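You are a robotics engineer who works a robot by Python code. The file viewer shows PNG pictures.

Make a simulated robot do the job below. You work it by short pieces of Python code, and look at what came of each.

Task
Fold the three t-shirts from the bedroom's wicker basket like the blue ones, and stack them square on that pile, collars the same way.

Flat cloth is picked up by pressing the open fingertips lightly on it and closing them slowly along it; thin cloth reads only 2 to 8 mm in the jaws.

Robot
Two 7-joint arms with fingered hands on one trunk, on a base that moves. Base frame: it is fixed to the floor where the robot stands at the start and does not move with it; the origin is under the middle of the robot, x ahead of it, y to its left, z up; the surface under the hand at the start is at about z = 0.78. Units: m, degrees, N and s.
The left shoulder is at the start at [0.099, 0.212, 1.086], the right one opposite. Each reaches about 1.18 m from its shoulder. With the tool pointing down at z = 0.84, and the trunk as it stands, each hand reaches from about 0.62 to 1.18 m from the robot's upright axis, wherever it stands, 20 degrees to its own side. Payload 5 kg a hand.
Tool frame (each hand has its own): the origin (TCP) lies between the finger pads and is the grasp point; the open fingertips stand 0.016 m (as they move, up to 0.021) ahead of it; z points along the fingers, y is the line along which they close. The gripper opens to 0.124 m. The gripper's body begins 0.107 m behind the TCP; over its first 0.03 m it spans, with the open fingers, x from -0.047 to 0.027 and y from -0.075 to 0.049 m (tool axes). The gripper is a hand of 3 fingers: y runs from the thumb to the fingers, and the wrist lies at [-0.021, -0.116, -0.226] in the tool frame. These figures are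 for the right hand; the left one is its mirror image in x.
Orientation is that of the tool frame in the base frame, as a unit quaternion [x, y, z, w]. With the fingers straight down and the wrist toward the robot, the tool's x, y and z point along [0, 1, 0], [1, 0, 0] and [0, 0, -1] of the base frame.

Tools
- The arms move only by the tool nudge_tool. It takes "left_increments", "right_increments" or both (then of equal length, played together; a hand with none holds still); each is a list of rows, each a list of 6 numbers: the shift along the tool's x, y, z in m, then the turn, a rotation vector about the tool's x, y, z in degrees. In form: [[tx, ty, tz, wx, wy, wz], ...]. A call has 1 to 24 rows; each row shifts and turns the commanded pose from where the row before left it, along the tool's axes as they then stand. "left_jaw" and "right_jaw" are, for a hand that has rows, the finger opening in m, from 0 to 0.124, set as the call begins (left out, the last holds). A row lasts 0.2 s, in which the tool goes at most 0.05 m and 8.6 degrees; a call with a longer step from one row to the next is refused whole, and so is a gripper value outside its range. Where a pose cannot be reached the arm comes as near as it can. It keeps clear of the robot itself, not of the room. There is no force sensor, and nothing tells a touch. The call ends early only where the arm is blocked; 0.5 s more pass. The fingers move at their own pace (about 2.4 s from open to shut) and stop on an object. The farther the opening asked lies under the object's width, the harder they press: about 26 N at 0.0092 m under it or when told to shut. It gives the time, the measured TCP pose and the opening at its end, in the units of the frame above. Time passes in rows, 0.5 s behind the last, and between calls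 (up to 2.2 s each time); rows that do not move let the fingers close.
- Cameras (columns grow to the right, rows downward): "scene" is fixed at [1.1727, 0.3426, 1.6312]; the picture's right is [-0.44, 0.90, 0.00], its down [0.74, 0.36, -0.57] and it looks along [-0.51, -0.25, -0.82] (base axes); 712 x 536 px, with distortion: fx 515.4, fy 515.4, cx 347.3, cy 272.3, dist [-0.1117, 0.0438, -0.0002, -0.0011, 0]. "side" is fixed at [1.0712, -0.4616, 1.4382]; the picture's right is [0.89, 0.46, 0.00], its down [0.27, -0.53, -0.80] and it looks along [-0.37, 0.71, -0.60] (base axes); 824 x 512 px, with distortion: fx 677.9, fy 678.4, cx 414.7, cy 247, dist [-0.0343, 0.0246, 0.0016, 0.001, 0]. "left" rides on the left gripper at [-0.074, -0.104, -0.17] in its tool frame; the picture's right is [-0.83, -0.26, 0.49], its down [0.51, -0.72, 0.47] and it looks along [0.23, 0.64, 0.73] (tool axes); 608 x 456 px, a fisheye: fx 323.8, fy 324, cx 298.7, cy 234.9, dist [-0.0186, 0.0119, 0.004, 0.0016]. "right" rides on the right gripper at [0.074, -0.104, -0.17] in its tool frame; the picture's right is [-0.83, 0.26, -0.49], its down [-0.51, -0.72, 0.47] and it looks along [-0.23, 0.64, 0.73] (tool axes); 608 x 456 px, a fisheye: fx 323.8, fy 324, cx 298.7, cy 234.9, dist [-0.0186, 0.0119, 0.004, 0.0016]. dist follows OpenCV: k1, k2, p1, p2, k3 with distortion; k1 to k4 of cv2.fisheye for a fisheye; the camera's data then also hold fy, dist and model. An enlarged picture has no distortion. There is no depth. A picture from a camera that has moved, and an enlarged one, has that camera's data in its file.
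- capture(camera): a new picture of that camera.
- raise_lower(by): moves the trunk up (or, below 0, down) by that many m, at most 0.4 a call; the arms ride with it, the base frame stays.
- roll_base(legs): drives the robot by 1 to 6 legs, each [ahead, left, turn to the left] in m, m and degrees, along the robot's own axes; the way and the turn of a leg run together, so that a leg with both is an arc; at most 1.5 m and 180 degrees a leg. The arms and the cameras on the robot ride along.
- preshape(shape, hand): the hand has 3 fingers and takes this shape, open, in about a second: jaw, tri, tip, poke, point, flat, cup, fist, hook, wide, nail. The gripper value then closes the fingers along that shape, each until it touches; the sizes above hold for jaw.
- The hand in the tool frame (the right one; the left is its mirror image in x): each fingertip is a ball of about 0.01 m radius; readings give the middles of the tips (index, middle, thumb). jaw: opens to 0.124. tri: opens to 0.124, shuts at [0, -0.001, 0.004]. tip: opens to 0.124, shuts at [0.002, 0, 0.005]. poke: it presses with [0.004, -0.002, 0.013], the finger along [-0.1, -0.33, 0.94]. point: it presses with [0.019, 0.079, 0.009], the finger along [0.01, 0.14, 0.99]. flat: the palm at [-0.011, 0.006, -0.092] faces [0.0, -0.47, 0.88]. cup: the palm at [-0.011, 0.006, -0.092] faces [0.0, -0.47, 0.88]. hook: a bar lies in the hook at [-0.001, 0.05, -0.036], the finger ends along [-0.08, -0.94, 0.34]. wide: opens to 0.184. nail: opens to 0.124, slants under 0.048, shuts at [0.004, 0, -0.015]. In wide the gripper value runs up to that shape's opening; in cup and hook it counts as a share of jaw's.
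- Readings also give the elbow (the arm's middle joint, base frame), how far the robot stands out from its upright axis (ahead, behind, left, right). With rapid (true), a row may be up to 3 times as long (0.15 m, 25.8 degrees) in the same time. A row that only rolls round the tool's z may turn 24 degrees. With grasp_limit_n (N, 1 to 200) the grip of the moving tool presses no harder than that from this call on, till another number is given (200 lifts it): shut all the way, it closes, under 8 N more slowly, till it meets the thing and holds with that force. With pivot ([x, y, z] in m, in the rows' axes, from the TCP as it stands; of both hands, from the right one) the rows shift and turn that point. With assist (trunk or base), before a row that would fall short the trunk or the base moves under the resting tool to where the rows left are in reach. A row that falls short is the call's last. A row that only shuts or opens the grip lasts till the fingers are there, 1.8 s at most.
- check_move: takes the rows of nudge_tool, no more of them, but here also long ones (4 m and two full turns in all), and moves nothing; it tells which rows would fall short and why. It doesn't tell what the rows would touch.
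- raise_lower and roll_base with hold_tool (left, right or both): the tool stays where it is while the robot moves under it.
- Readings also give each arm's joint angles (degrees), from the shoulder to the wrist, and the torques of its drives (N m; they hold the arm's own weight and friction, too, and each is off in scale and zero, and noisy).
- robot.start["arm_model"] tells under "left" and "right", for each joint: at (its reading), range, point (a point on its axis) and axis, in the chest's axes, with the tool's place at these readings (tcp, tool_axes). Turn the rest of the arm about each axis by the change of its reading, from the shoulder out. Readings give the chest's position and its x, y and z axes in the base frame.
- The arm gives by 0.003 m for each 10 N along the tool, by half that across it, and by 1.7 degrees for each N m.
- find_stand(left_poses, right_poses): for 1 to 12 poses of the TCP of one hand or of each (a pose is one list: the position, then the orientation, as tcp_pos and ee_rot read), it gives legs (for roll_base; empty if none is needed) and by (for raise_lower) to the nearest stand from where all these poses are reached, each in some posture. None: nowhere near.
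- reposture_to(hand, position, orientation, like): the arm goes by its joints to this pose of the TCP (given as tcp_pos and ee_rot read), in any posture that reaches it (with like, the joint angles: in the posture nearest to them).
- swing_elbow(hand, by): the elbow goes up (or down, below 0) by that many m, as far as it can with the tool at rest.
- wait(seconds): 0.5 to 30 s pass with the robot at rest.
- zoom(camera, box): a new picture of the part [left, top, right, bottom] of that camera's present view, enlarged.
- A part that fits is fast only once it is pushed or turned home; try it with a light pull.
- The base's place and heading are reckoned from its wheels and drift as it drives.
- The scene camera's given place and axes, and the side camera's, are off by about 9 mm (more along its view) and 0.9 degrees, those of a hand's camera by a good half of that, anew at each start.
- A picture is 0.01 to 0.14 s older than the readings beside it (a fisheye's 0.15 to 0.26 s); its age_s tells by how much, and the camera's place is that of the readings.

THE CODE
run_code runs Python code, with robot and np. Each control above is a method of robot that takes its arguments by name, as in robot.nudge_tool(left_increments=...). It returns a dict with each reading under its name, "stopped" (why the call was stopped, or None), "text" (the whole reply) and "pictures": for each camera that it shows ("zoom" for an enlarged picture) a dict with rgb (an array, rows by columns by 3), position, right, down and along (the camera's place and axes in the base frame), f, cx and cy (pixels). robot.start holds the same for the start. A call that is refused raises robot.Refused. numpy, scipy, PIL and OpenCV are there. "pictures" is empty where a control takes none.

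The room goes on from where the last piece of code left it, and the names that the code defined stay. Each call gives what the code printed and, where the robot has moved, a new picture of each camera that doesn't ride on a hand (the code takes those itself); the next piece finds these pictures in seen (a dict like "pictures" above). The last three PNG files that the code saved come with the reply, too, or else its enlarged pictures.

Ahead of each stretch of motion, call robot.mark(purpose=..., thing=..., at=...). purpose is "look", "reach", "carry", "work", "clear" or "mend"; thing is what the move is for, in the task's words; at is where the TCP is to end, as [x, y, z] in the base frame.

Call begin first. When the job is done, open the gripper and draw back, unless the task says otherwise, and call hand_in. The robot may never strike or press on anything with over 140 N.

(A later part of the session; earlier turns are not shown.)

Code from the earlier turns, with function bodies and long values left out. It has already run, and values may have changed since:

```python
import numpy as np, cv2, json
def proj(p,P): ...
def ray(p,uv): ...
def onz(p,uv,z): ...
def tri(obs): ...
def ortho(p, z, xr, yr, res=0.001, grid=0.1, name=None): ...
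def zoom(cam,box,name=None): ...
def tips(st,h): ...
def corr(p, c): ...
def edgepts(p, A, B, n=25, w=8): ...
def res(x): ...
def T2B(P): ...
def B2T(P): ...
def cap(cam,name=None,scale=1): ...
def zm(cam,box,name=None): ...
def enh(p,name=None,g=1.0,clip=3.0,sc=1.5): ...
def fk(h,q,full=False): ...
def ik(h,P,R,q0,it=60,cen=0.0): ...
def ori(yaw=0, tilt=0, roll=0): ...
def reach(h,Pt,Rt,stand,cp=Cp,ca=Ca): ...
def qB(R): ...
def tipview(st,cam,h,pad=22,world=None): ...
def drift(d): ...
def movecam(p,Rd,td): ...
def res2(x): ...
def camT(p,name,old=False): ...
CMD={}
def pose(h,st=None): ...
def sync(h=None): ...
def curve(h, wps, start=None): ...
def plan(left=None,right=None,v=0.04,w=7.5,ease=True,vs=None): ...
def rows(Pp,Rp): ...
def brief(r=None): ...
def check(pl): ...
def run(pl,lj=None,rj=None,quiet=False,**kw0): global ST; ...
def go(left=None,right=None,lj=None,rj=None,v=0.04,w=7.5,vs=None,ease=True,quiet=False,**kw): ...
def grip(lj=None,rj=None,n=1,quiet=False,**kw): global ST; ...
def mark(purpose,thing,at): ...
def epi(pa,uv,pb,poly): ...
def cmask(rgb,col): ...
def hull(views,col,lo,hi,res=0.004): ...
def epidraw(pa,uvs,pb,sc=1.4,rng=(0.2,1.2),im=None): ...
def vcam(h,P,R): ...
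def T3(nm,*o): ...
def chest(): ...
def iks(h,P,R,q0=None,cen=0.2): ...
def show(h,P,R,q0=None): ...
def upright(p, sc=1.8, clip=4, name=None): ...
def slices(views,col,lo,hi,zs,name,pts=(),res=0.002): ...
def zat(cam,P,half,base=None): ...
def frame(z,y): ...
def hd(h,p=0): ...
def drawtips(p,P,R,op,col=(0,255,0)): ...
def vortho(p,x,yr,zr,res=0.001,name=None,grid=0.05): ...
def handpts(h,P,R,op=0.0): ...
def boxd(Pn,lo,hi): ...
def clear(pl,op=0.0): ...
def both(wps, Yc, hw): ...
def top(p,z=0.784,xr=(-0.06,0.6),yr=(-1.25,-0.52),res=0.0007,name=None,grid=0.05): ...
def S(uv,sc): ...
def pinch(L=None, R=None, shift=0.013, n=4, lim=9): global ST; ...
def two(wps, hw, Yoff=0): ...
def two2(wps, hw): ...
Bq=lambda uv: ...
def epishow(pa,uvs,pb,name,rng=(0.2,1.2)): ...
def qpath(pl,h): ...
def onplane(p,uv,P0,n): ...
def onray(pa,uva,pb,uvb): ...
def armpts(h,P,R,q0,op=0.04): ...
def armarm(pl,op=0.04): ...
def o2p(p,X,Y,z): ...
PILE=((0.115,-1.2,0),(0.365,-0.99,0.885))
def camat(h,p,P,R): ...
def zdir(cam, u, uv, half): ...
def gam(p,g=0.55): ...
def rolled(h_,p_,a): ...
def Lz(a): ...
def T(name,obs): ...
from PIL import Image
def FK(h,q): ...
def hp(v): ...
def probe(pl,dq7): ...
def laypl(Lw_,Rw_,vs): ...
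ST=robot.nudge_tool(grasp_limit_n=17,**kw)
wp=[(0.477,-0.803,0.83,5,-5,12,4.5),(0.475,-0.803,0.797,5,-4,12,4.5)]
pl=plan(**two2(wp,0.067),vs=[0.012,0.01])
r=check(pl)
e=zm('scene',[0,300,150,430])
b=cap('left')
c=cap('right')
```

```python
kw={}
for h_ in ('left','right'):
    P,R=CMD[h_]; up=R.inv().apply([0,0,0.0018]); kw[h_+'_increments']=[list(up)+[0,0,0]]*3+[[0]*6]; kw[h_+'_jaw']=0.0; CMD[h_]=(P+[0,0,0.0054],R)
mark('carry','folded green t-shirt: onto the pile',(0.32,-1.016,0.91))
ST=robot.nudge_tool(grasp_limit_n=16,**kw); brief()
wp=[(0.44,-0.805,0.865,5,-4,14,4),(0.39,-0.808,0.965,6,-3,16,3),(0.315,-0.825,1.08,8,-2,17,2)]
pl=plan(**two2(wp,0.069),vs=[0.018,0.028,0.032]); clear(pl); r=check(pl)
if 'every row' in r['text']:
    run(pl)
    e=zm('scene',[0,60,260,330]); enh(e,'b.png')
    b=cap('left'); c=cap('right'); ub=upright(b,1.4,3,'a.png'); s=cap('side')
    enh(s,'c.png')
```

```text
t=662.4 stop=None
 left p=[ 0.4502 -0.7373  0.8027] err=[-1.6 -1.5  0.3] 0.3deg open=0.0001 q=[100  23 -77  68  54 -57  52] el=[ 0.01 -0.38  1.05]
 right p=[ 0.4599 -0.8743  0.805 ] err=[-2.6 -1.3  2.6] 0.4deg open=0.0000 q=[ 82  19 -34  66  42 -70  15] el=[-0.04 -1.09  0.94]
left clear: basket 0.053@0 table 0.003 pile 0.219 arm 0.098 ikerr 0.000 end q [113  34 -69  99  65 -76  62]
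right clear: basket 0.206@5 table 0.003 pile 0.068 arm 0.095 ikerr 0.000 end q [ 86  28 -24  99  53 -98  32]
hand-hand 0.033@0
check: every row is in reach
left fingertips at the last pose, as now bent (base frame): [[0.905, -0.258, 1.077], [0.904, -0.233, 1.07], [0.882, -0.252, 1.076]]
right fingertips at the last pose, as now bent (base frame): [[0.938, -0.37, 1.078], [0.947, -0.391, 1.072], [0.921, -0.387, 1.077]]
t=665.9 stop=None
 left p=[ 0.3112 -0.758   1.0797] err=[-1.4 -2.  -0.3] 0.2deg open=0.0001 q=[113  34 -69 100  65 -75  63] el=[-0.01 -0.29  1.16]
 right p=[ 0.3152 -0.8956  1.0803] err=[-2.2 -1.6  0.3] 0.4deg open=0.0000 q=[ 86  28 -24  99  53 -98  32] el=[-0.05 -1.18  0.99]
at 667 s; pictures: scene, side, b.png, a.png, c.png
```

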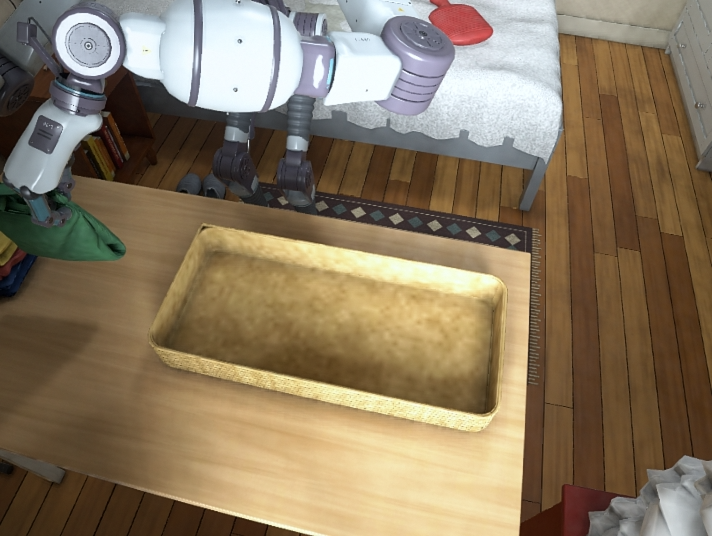

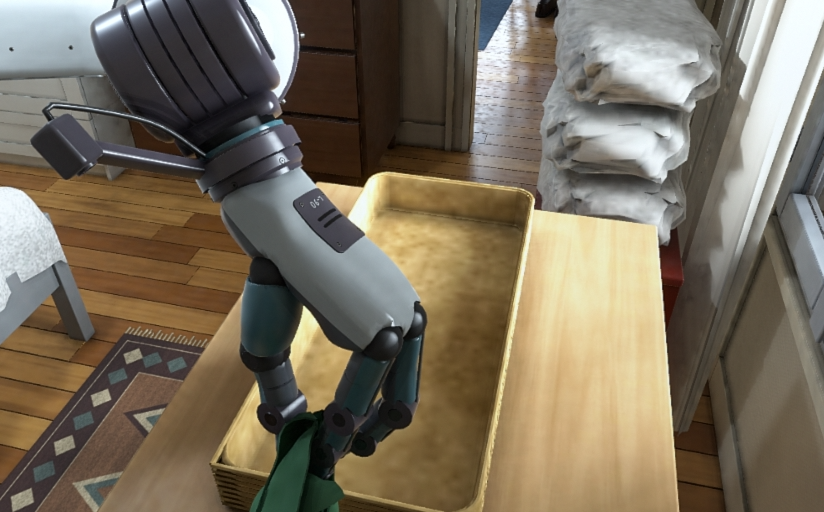

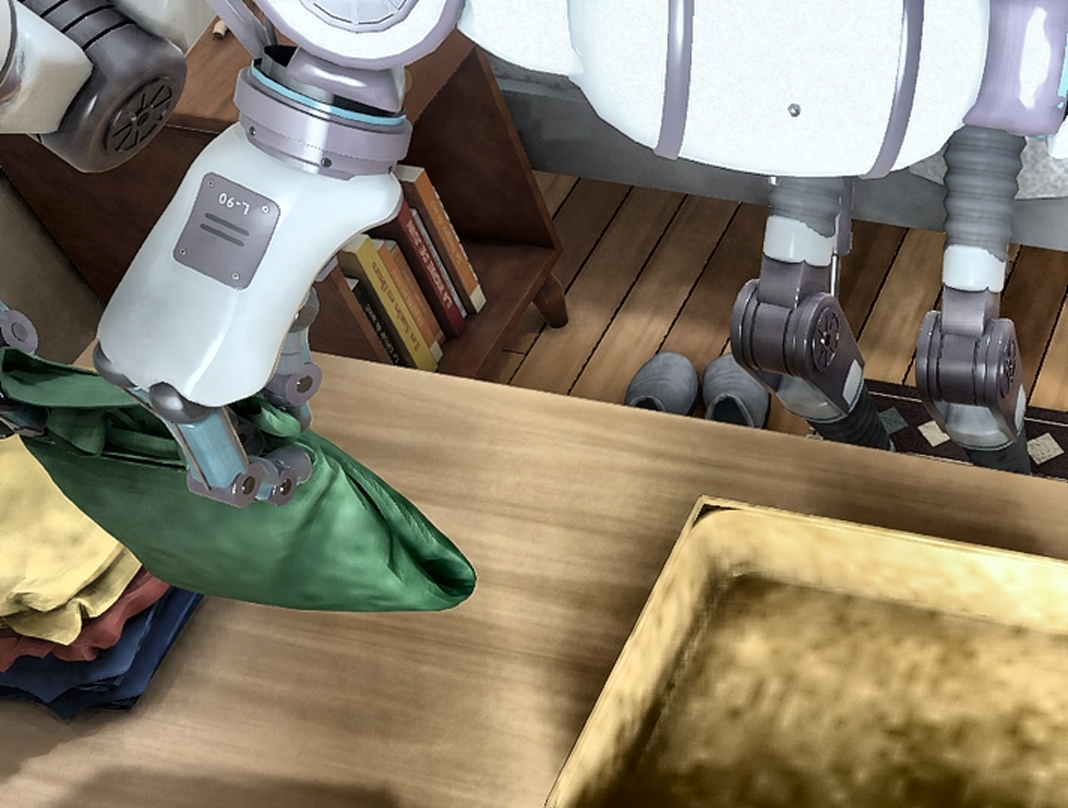

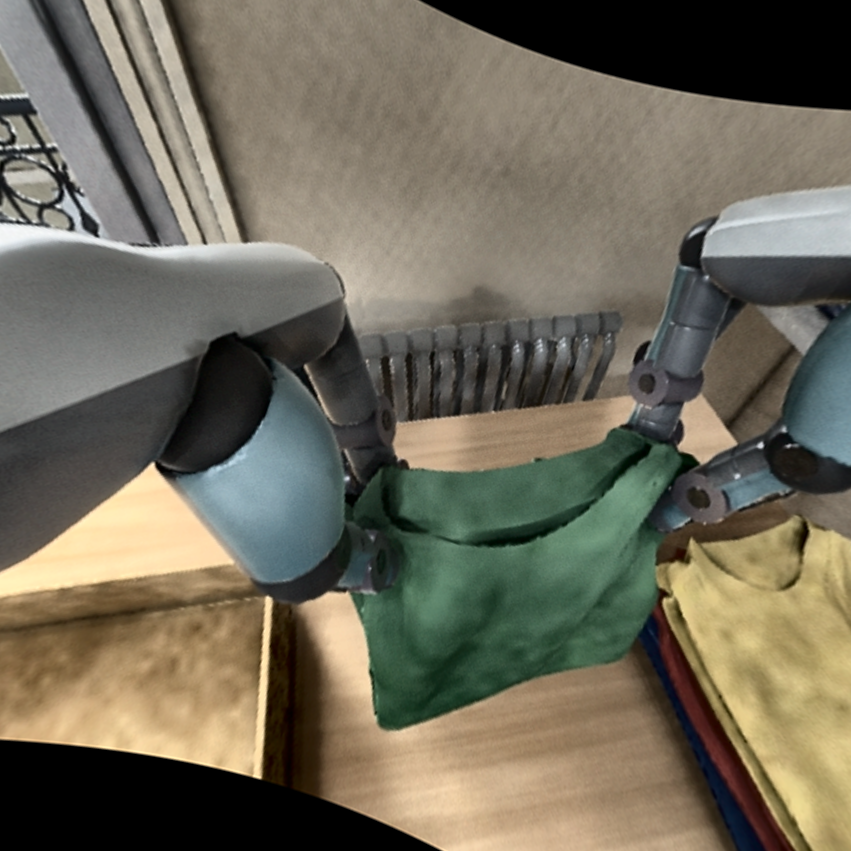

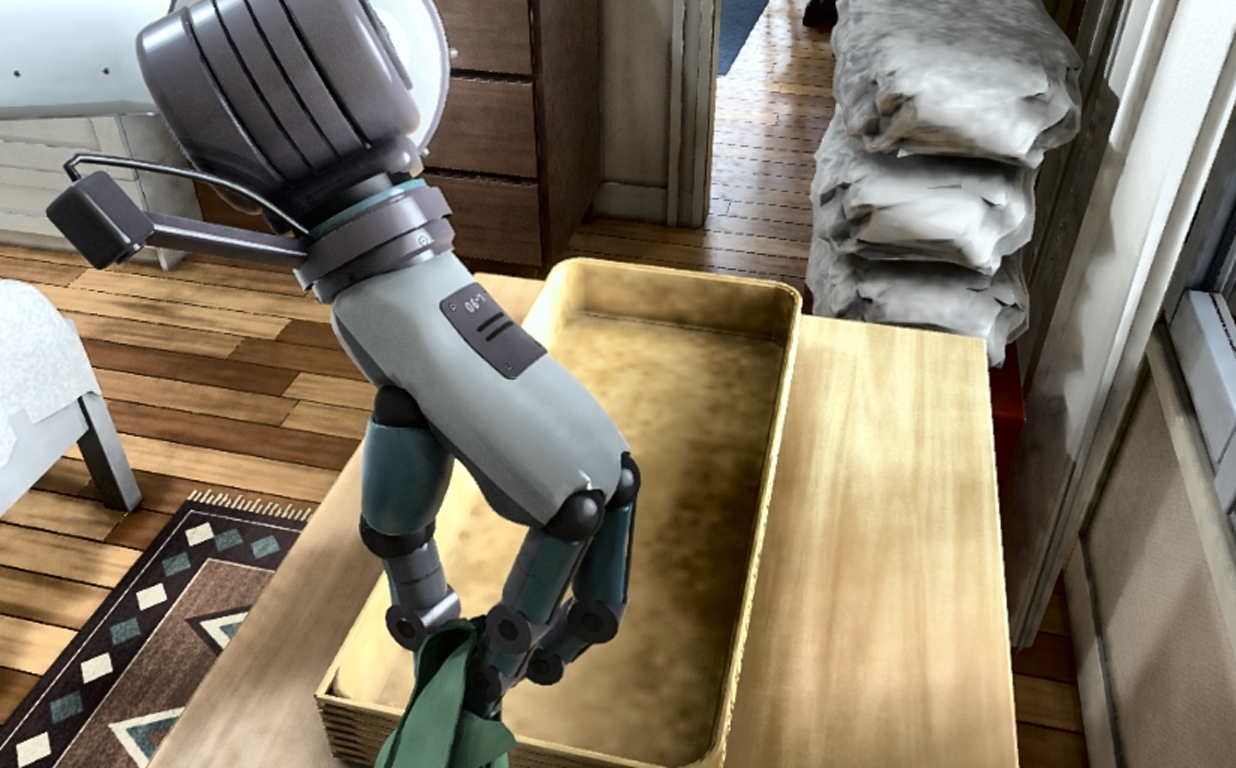

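```python
b=cap('left'); c=cap('right'); ims=[]
for p in (b,c):
    top(p,0.885,(0.05,0.42),(-1.25,-0.68),res=0.0007,name='t.png'); ims.append(np.array(Image.open('t.png').convert('RGB')))
Image.fromarray(np.vstack(ims)).save('t.png')
ub=upright(b,1.6,3,'a.png'); uc=upright(c,1.6,3,'b.png')
```

```text
at 667 s; pictures: t.png, a.png, b.png
```

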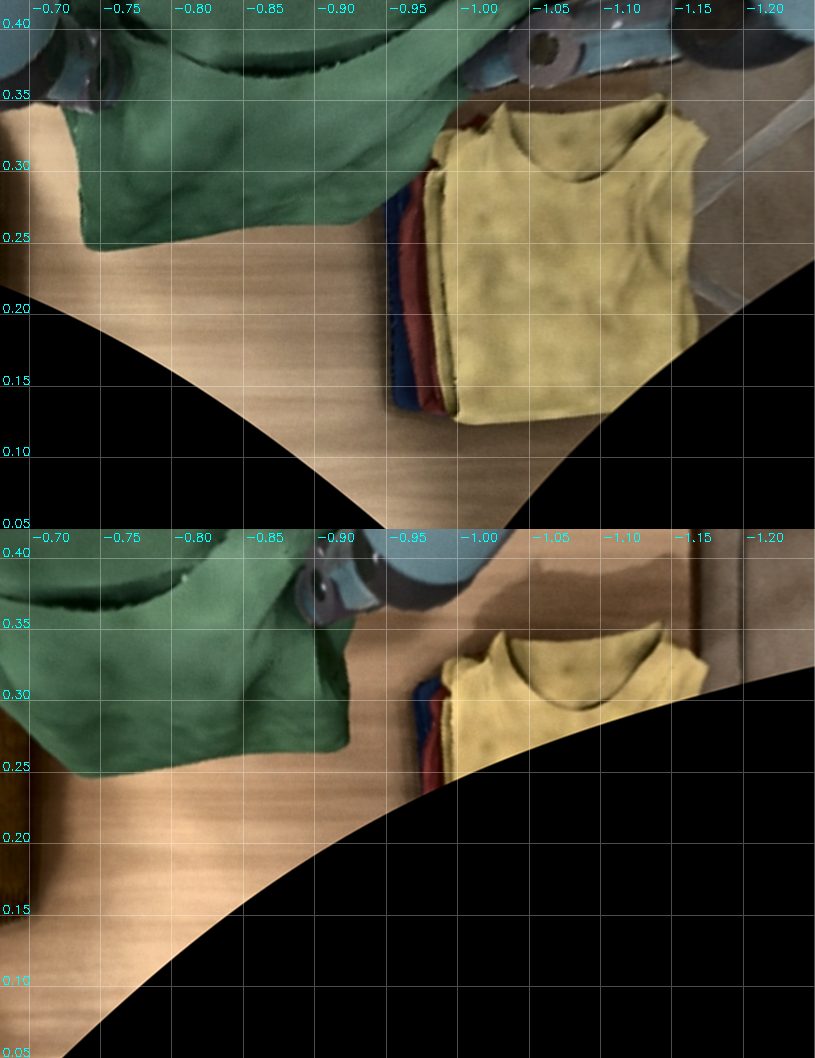

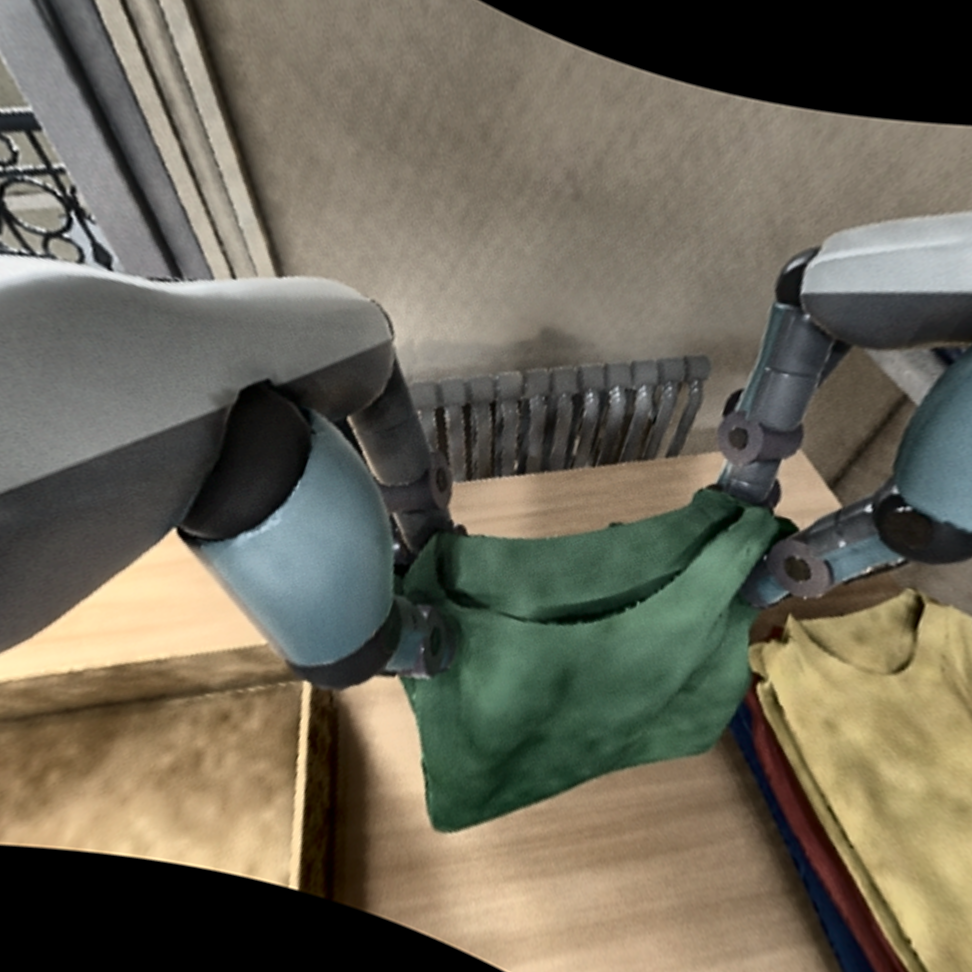

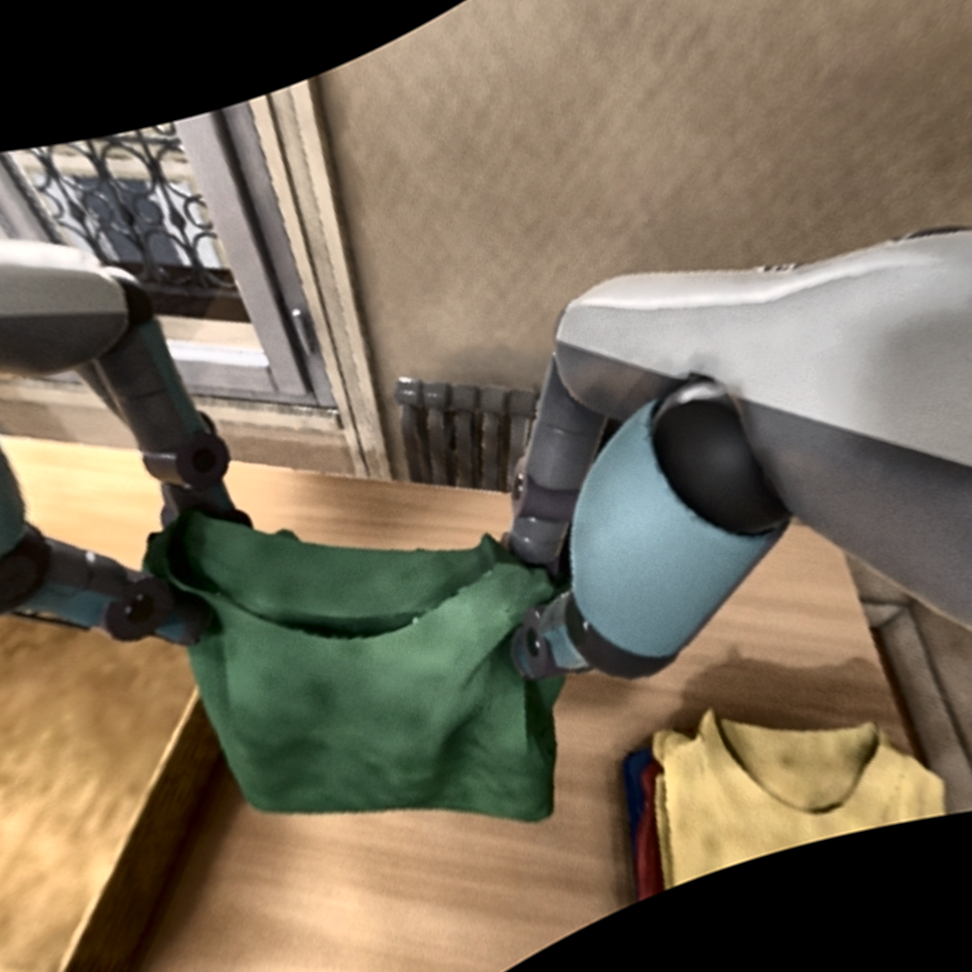

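```python
PILE=((PILE[0][0],PILE[0][1],PILE[0][2]),(PILE[1][0],PILE[1][1],0.885))
wp=[(0.245,-0.965,1.125,8,-2,17,0),(0.182,-1.099,1.106,8,-4,17,0.5)]
pl=plan(**two2(wp,0.0695),vs=[0.028,0.022]); clear(pl); armarm(pl,0); r=check(pl)
if 'every row' in r['text']:
    run(pl)
    b=cap('left'); c=cap('right'); e=zm('scene',[0,100,150,310]); ims=[]
    for p in (b,c,e):
        top(p,0.895,(0.03,0.42),(-1.25,-0.93),res=0.0007,name='t.png'); ims.append(np.array(Image.open('t.png').convert('RGB')))
    Image.fromarray(np.hstack(ims)).save('t.png')
    ub=upright(b,1.5,3,'a.png'); uc=upright(c,1.5,3,'b.png')
```

```text
left clear: basket 0.221@0 table 0.280 pile 0.200 arm 0.263 ikerr 0.000 end q [118   8 -74  98  60 -86  84]
right clear: basket 0.308@0 table 0.280 pile 0.193 arm 0.146 ikerr 0.000 end q [  71   51    0  105   73 -104   19]
hand-hand 0.076@0
arm-arm [0.076 0.076 0.076 0.076 0.076 0.076 0.077 0.077 0.077 0.077 0.077 0.077
 0.077 0.077 0.077 0.077]
check: every row is in reach
left fingertips at the last pose, as now bent (base frame): [[0.841, -0.554, 1.104], [0.84, -0.53, 1.096], [0.818, -0.547, 1.103]]
right fingertips at the last pose, as now bent (base frame): [[0.871, -0.669, 1.104], [0.879, -0.689, 1.098], [0.854, -0.685, 1.104]]
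t=670.9 stop=None
 left p=[ 0.1782 -1.0293  1.105 ] err=[-3.2  0.2 -1. ] 0.4deg open=0.0001 q=[118   8 -73  99  60 -86  85] el=[ 0.06 -0.5   1.19]
 right p=[ 0.1792 -1.1689  1.1064] err=[-3.4 -0.4  0.4] 0.3deg open=0.0000 q=[ 72  59  -6 106  79 -96  22] el=[-0.23 -1.37  1.04]
at 672 s; pictures: scene, side, t.png, a.png, b.png
```

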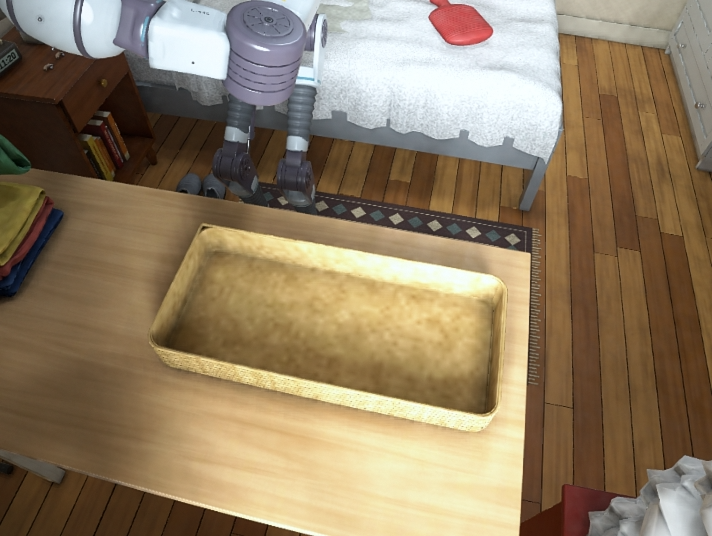

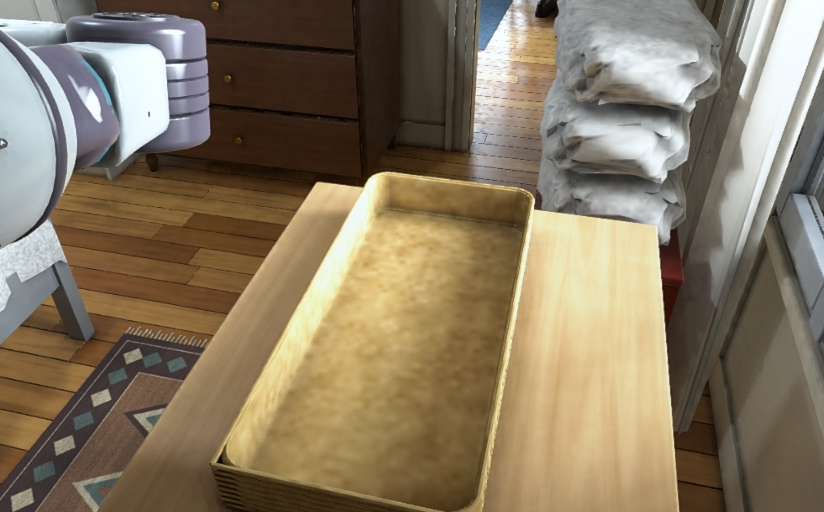

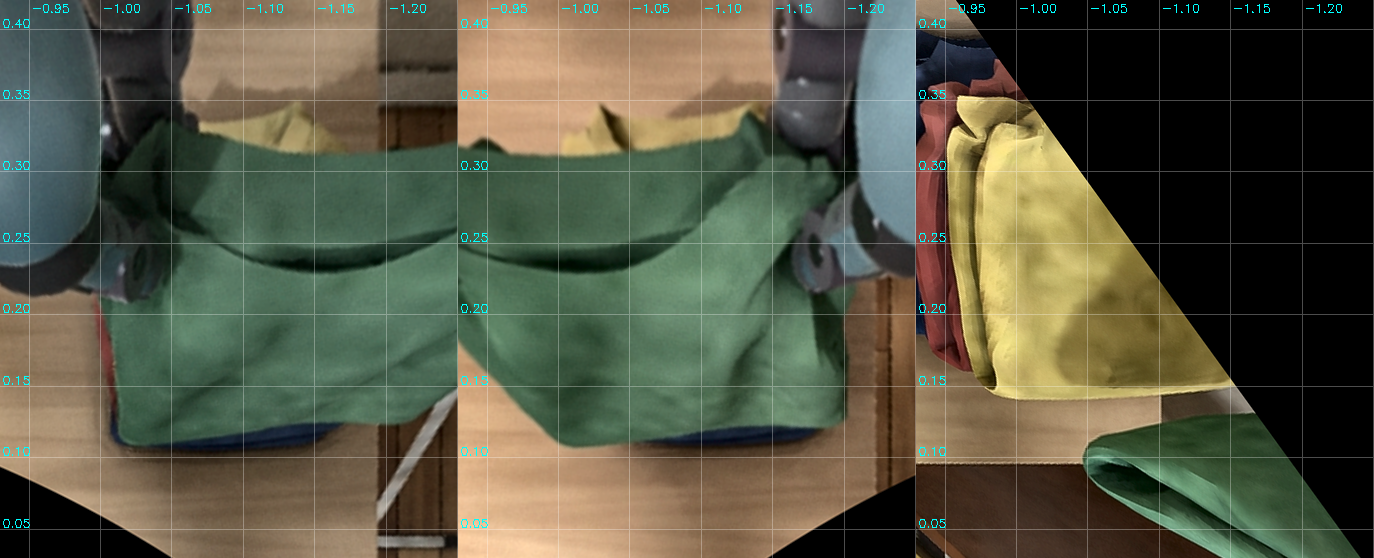

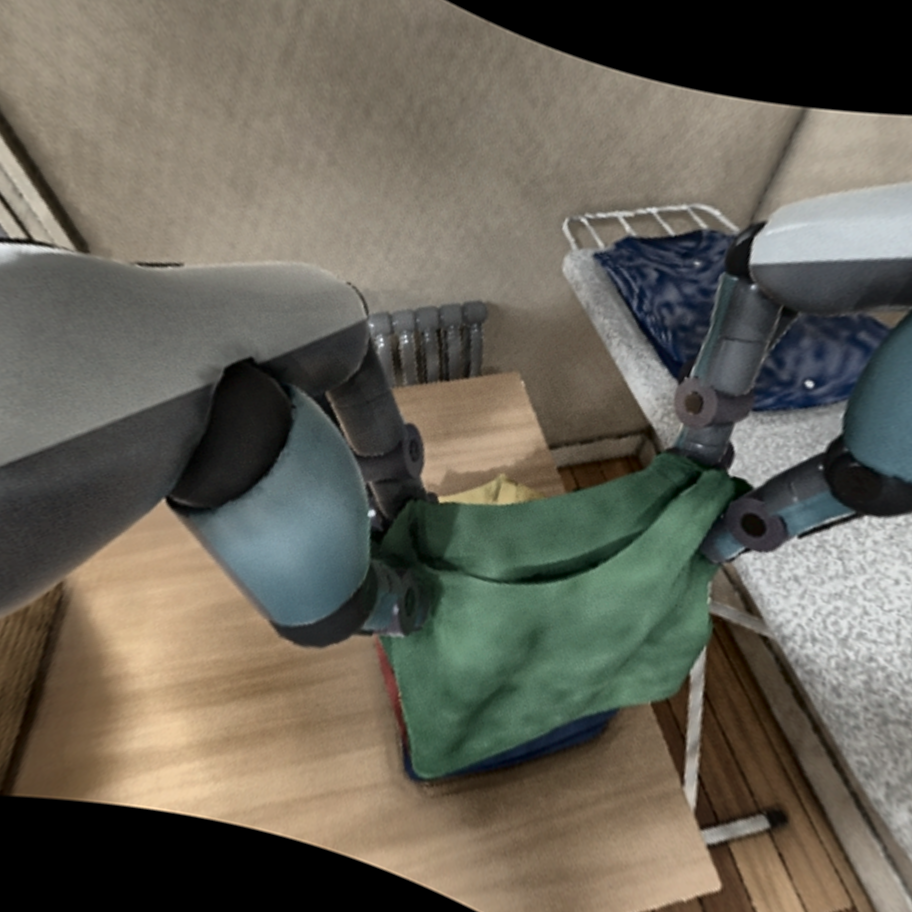

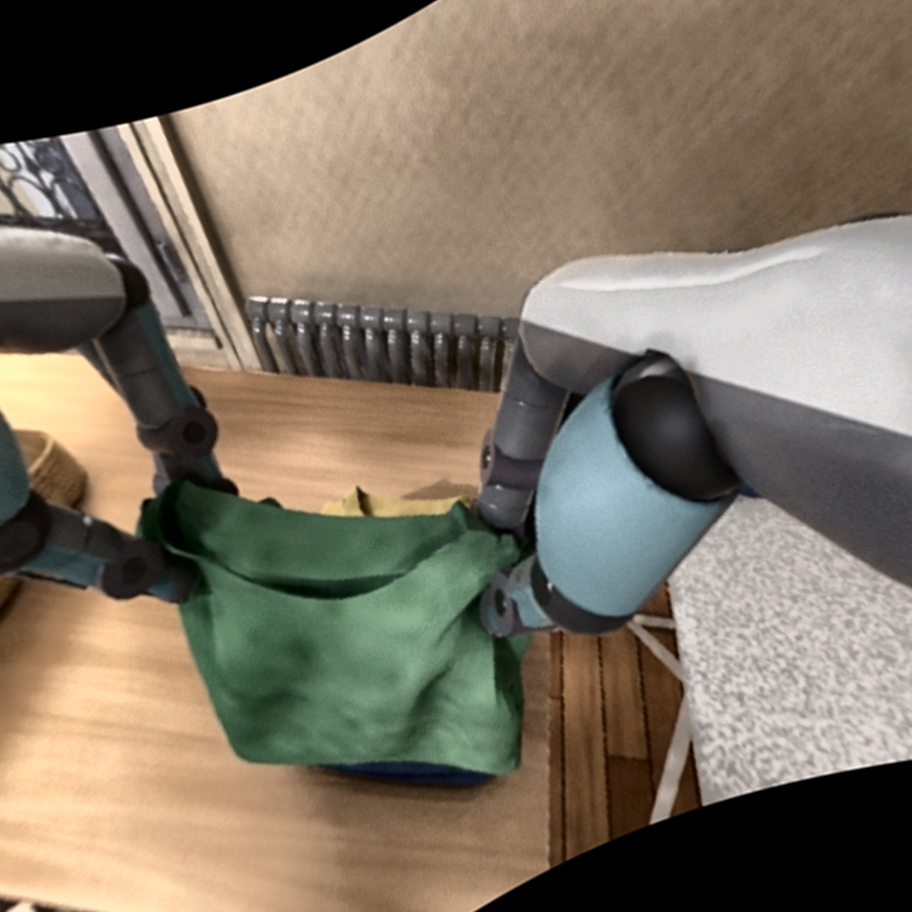

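```python
wp=[(0.199,-1.098,1.071,8,-4,16,1),(0.250,-1.095,1.03,7,-5,15,2),(0.296,-1.090,0.968,6,-6,14,3),(0.318,-1.087,0.910,5,-8,13,3.5)]
pl=plan(**two2(wp,0.0695),vs=[0.013,0.018,0.019,0.014]); clear(pl); armarm(pl,0); r=check(pl)
if 'every row' in r['text']:
    run(pl)
    b=cap('left'); c=cap('right'); e=zm('scene',[0,130,150,330]); ims=[]
    for p in (b,c):
        top(p,0.905,(0.03,0.42),(-1.25,-0.93),res=0.0007,name='t.png'); ims.append(np.array(Image.open('t.png').convert('RGB')))
    Image.fromarray(np.hstack(ims)).save('t.png')
    ub=upright(b,1.5,3,'a.png'); enh(e,'b.png')
```

```text
left clear: basket 0.332@17 table 0.110 pile 0.005 arm 0.192 ikerr 0.000 end q [109   4 -82  76  54 -73  75]
right clear: basket 0.485@17 table 0.110 pile 0.005 arm 0.175 ikerr 0.000 end q [ 74  46 -21  85  63 -84   8]
hand-hand 0.041@17
arm-arm [0.077 0.076 0.074 0.072 0.069 0.067 0.064 0.062 0.059 0.057 0.054 0.052
 0.05  0.048 0.046 0.044 0.042 0.041]
check: every row is in reach
left fingertips at the last pose, as now bent (base frame): [[0.967, -0.512, 0.907], [0.964, -0.486, 0.902], [0.944, -0.507, 0.909]]
right fingertips at the last pose, as now bent (base frame): [[1.004, -0.625, 0.907], [1.012, -0.646, 0.903], [0.987, -0.641, 0.909]]
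t=675.8 stop=None
 left p=[ 0.3122 -1.0191  0.9103] err=[-1.6 -1.4  0.3] 0.2deg open=0.0001 q=[109   4 -82  76  54 -73  76] el=[ 0.05 -0.54  1.11]
 right p=[ 0.3193 -1.1565  0.912 ] err=[-3.  -0.1  2. ] 0.3deg open=0.0000 q=[ 74  46 -21  85  63 -84   8] el=[-0.16 -1.29  0.97]
at 676 s; pictures: scene, side, t.png, a.png, b.png
```

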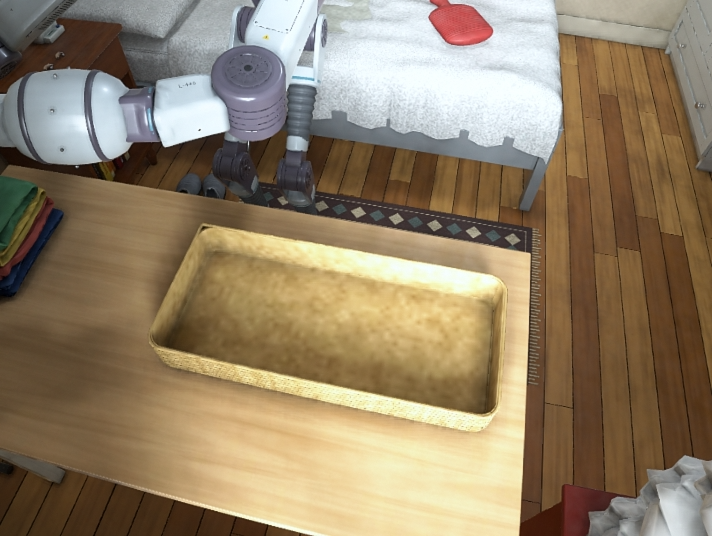

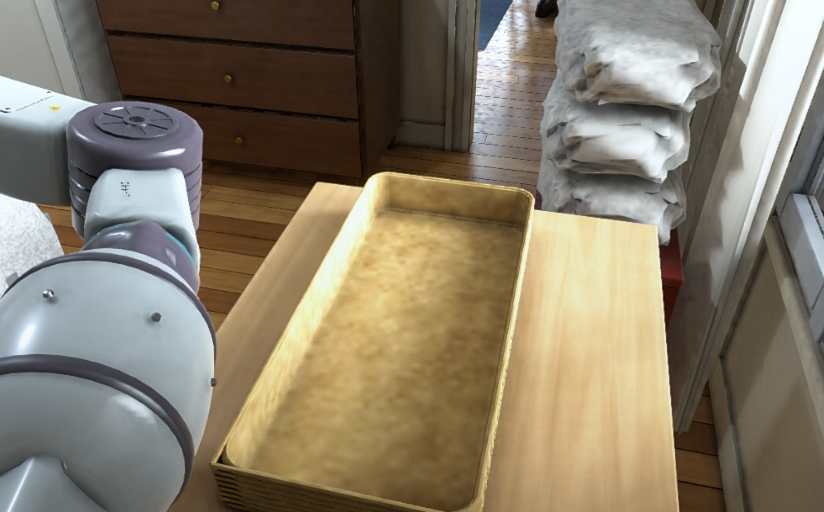

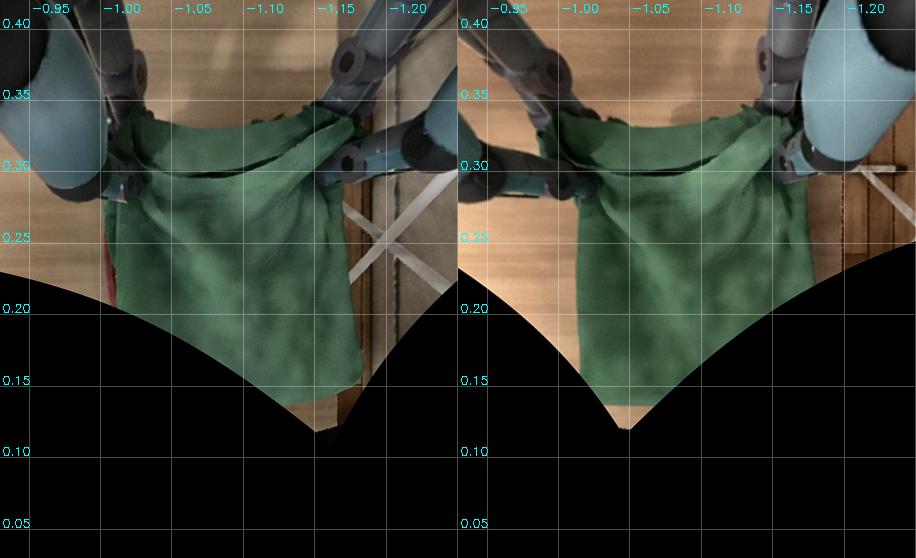

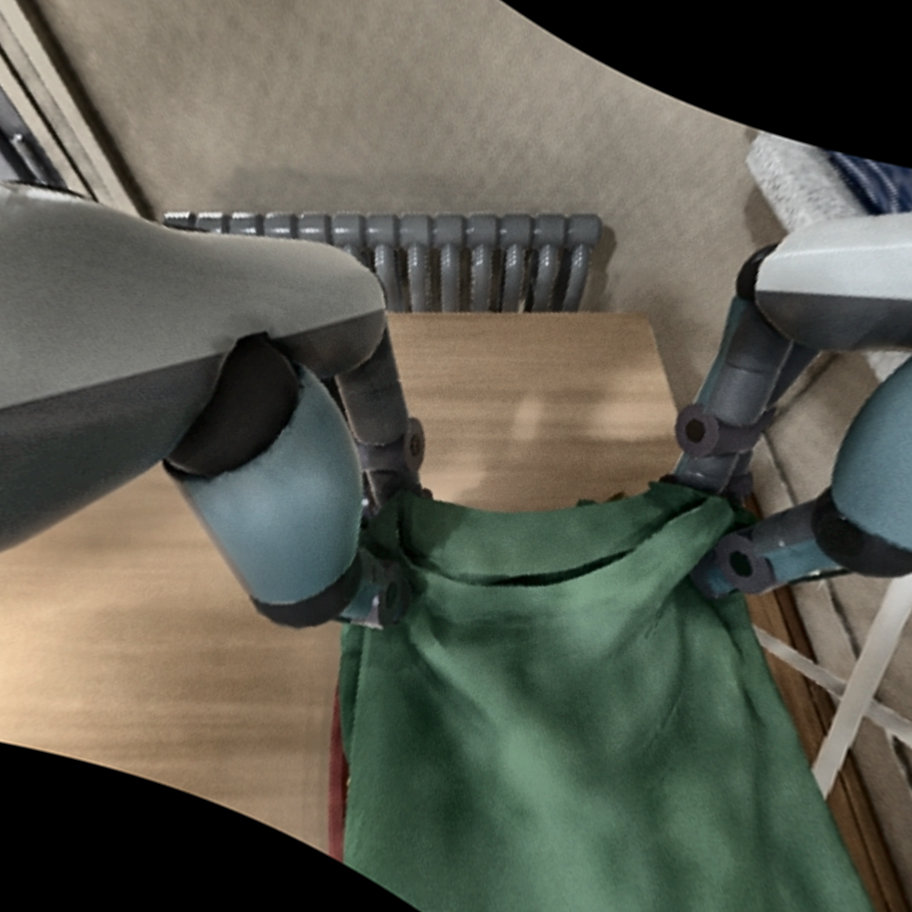

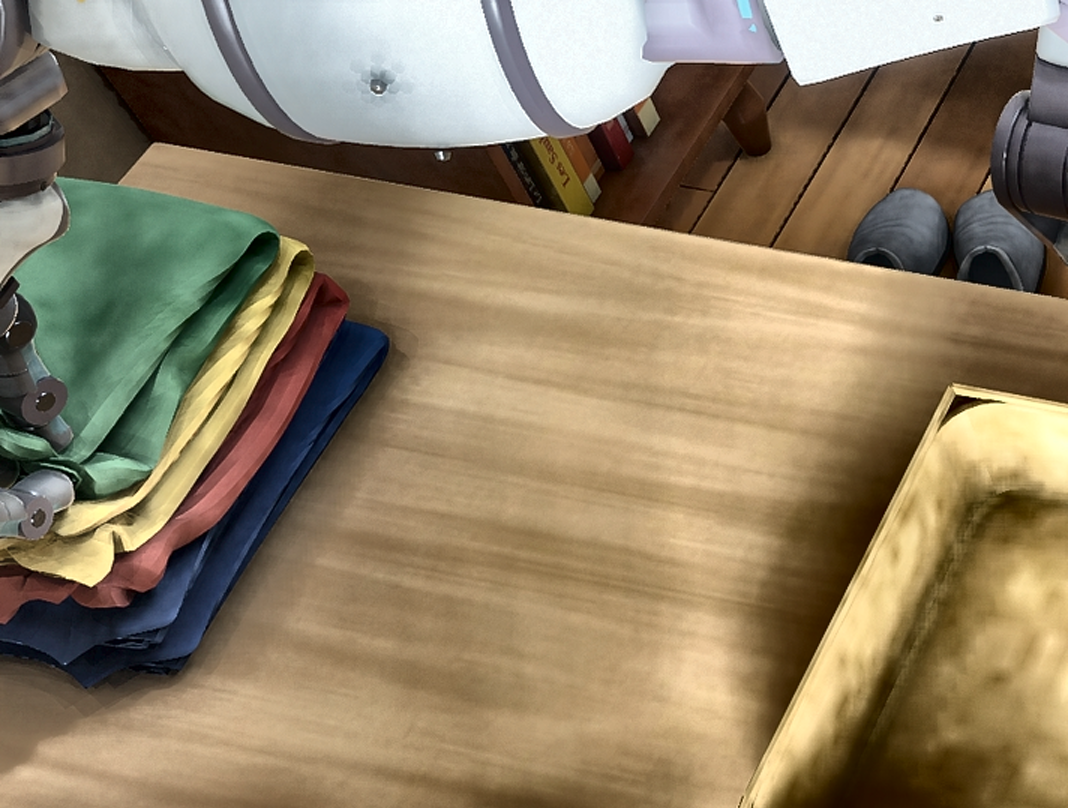

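```python
wp=[(0.339,-1.086,0.921,5,-7,13,3.5),(0.369,-1.084,0.941,5,-5,13,3.5),(0.383,-1.072,1.0,5,0,13,2)]
pl=plan(**two2(wp,0.071),vs=[0.0048,0.014,0.025]); clear(pl,0.05); r=check(pl)
if 'every row' in r['text']:
    mark('clear','folded green t-shirt: let go on the pile',(0.38,-1.0,1.0))
    run(pl,lj=0.05,rj=0.05)
    b=cap('left'); c=cap('right'); e=zm('scene',[0,150,120,320]); ims=[]
    for p in (b,c):
        top(p,0.915,(0.08,0.45),(-1.25,-0.93),res=0.0006,name='t.png'); ims.append(np.array(Image.open('t.png').convert('RGB')))
    Image.fromarray(np.hstack(ims)).save('t.png')
    ub=upright(b,1.6,3,'a.png'); enh(e,'b.png')
```

```text
left clear: basket 0.332@3 table 0.106 pile 0.001 arm 0.194 ikerr 0.000 end q [115   5 -80  72  53 -71  71]
right clear: basket 0.480@0 table 0.106 pile 0.001 arm 0.175 ikerr 0.000 end q [ 83  42 -21  81  59 -83  10]
hand-hand 0.041@0
check: every row is in reach
left fingertips at the last pose, as now bent (base frame): [[1.029, -0.48, 0.997], [1.026, -0.454, 0.992], [1.005, -0.475, 0.996]]
right fingertips at the last pose, as now bent (base frame): [[1.062, -0.595, 0.998], [1.07, -0.618, 0.993], [1.045, -0.611, 0.997]]
t=678.7 stop=None
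 left p=[ 0.378  -1.0036  0.9981] err=[-2.6 -2.5 -1.9] 0.3deg open=0.0500 q=[115   4 -80  72  53 -71  71] el=[ 0.06 -0.54  1.16]
 right p=[ 0.3833 -1.1438  1.0018] err=[-2.1 -0.8  1.8] 0.2deg open=0.0503 q=[ 83  42 -21  81  59 -83  10] el=[-0.11 -1.27  1.01]
at 679 s; pictures: scene, side, t.png, a.png, b.png
```

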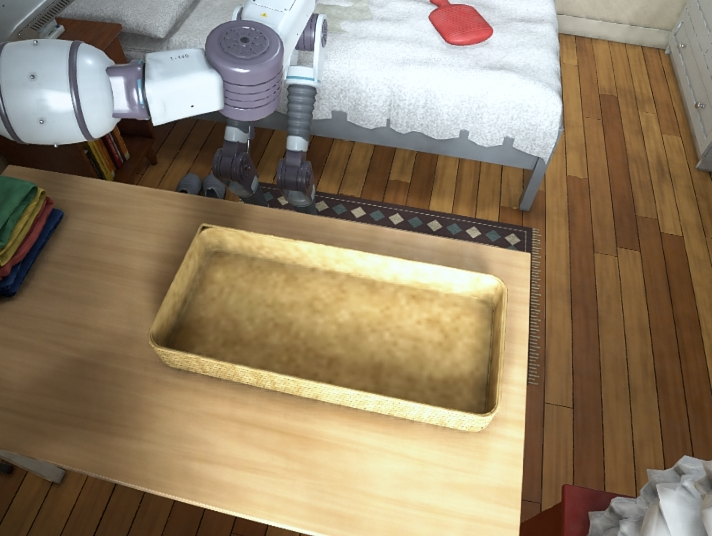

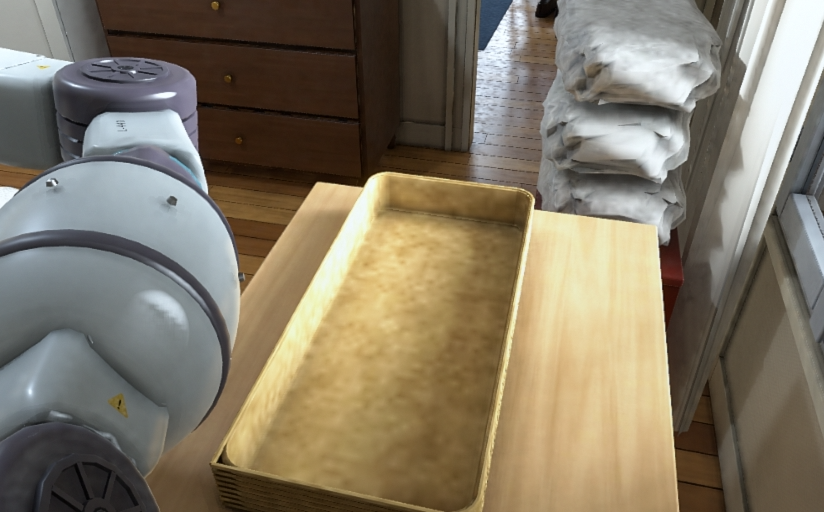

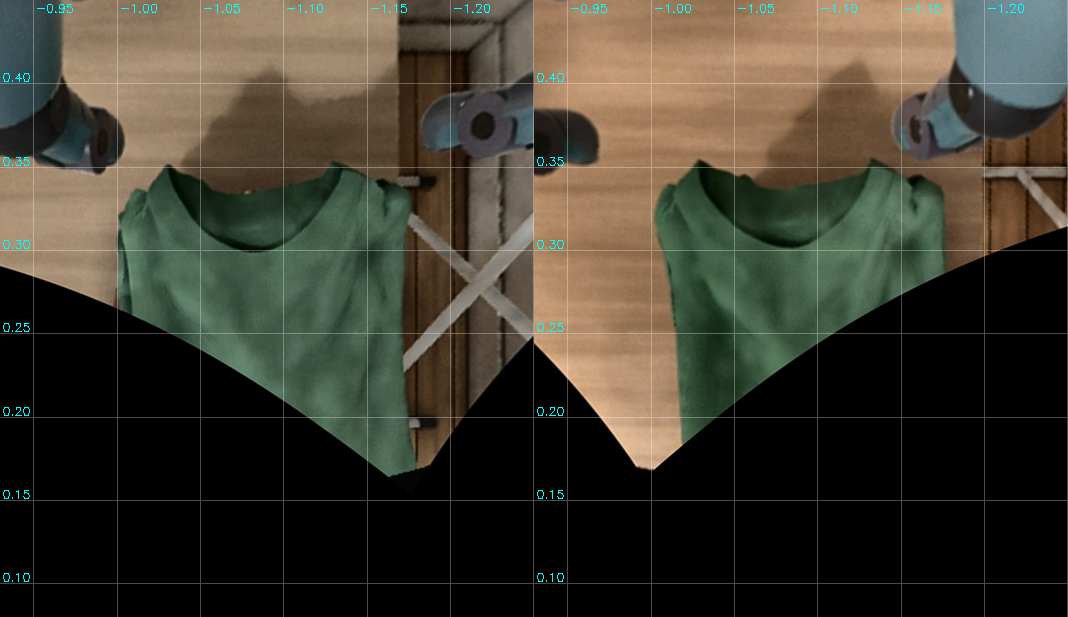

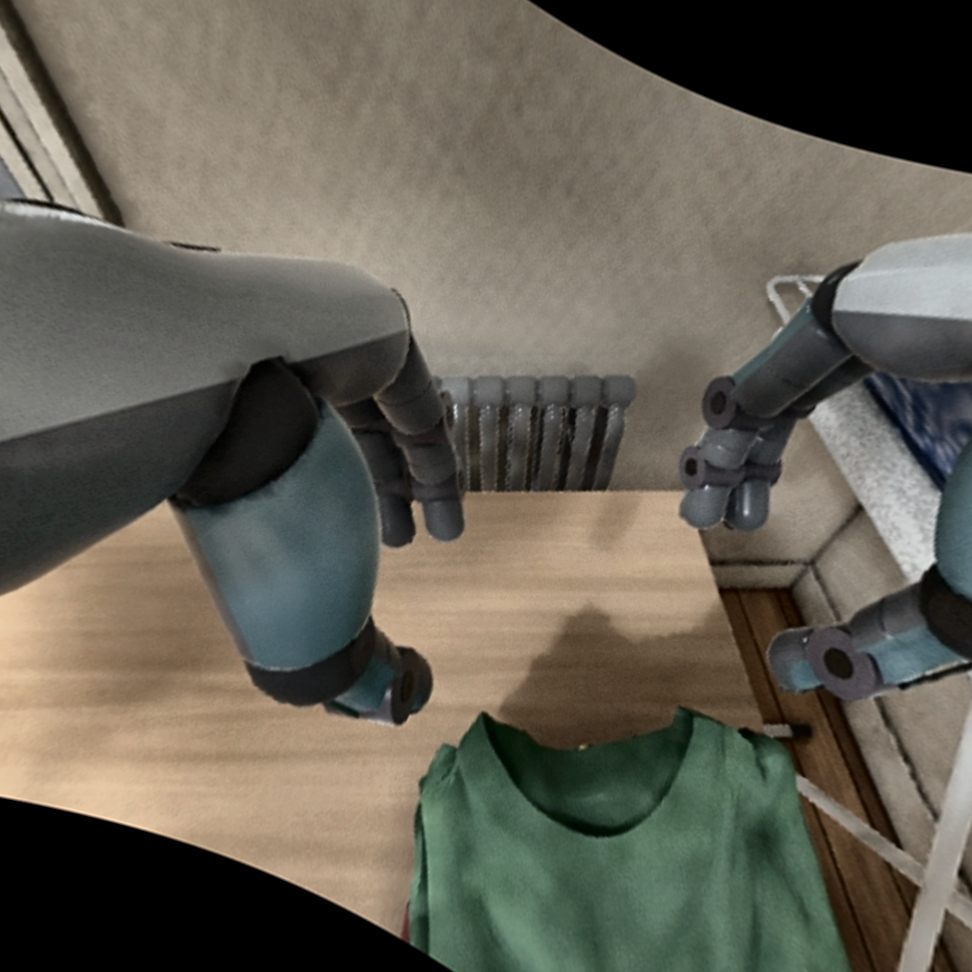

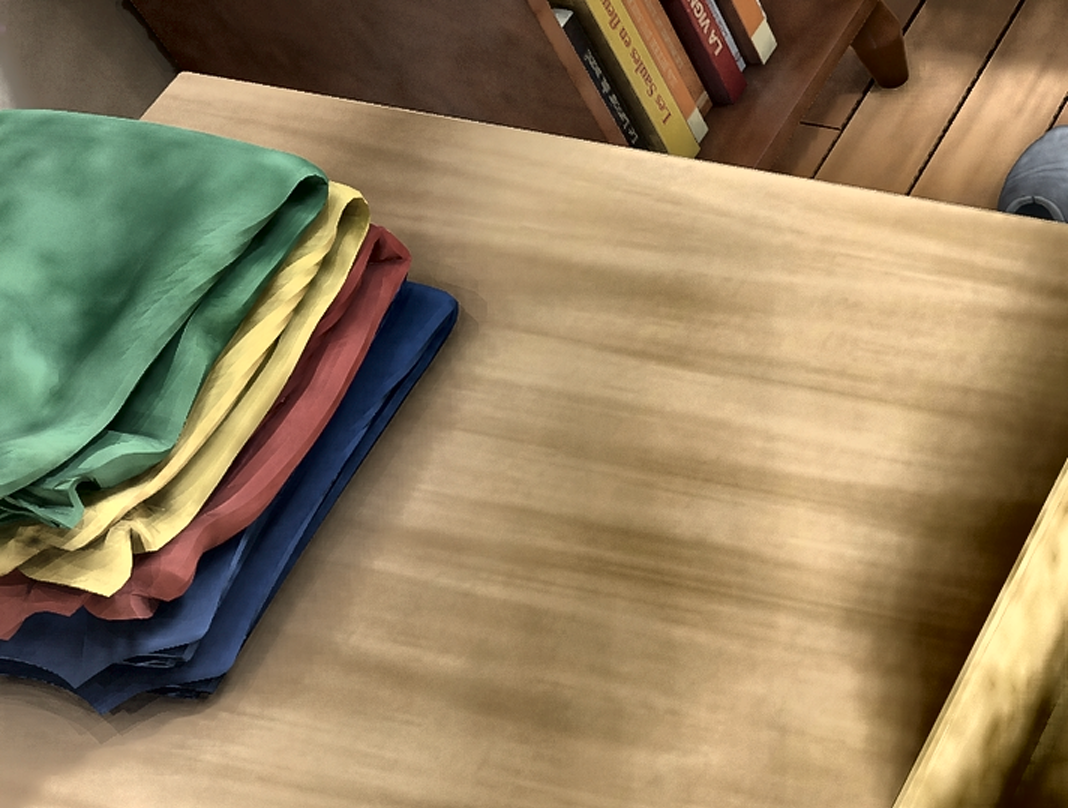

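```python
Lw=[((0.30,-0.93,1.075),ori(-8,0,-14)),((0.16,-0.80,1.11),ori(-18,0,-14)),((0.03,-0.70,1.10),ori(-28,0,-14))]
Rw=[((0.30,-1.125,1.075),ori(8,0,14)),((0.15,-1.075,1.11),ori(10,0,14)),((0.0,-1.02,1.10),ori(12,-2,14))]
pl=plan(left=Lw,right=Rw,v=0.035); clear(pl,0.1); armarm(pl,0.1); r=check(pl); qpath(pl,'right')
if 'every row' in r['text']:
    mark('clear','hands clear of the pile',(0.0,-1.02,1.10))
    run(pl,lj=0.10,rj=0.10)
    b=cap('left'); c=cap('right')
    ub=upright(b,1.6,3,'a.png'); uc=upright(c,1.6,3,'b.png')
    e=zm('scene',[0,150,120,320]); enh(e,'c.png')
```

```text
left clear: basket 0.234@16 table 0.201 pile 0.101 arm 0.242 ikerr 0.000 end q [113  55 -64 138  79 -75  60]
right clear: basket 0.414@16 table 0.201 pile 0.101 arm 0.183 ikerr 0.000 end q [  59   59    5  140   83 -100   45]
hand-hand 0.043@0
arm-arm [0.043 0.052 0.067 0.085 0.103 0.122 0.14  0.159 0.177 0.192 0.203 0.212
 0.22  0.227 0.233 0.237 0.239]
check: every row is in reach
left fingertips at the last pose, as now bent (base frame): [[0.645, -0.276, 1.097], [0.651, -0.253, 1.091], [0.578, -0.25, 1.097]]
right fingertips at the last pose, as now bent (base frame): [[0.685, -0.553, 1.097], [0.695, -0.574, 1.091], [0.625, -0.592, 1.098]]
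[[  83   42  -21   81   59  -83   10  -11 -127  101    0]
 [  82   45  -19   90   62  -89   15  -13 -129  101    0]
 [  79   49  -15  102   67  -93   21  -16 -132  102    0]
 [  74   53  -10  114   71  -96   29  -19 -134  101    0]
 [  67   57   -3  126   76  -98   36  -23 -136  101    0]
 [  60   59    4  138   82 -100   44  -27 -137  101    0]]
t=682.4 stop=None
 left p=[ 0.0285 -0.7004  1.1   ] err=[-1.5 -0.4  0. ] 0.2deg open=0.0993 q=[113  55 -64 138  79 -75  60] el=[-0.12 -0.16  1.18]
 right p=[-0.0031 -1.0205  1.1013] err=[-3.1 -0.5  1.3] 0.4deg open=0.0993 q=[ 58  64   4 141  84 -95  45] el=[-0.29 -1.39  1.03]
at 682 s; pictures: scene, side, a.png, b.png, c.png
```

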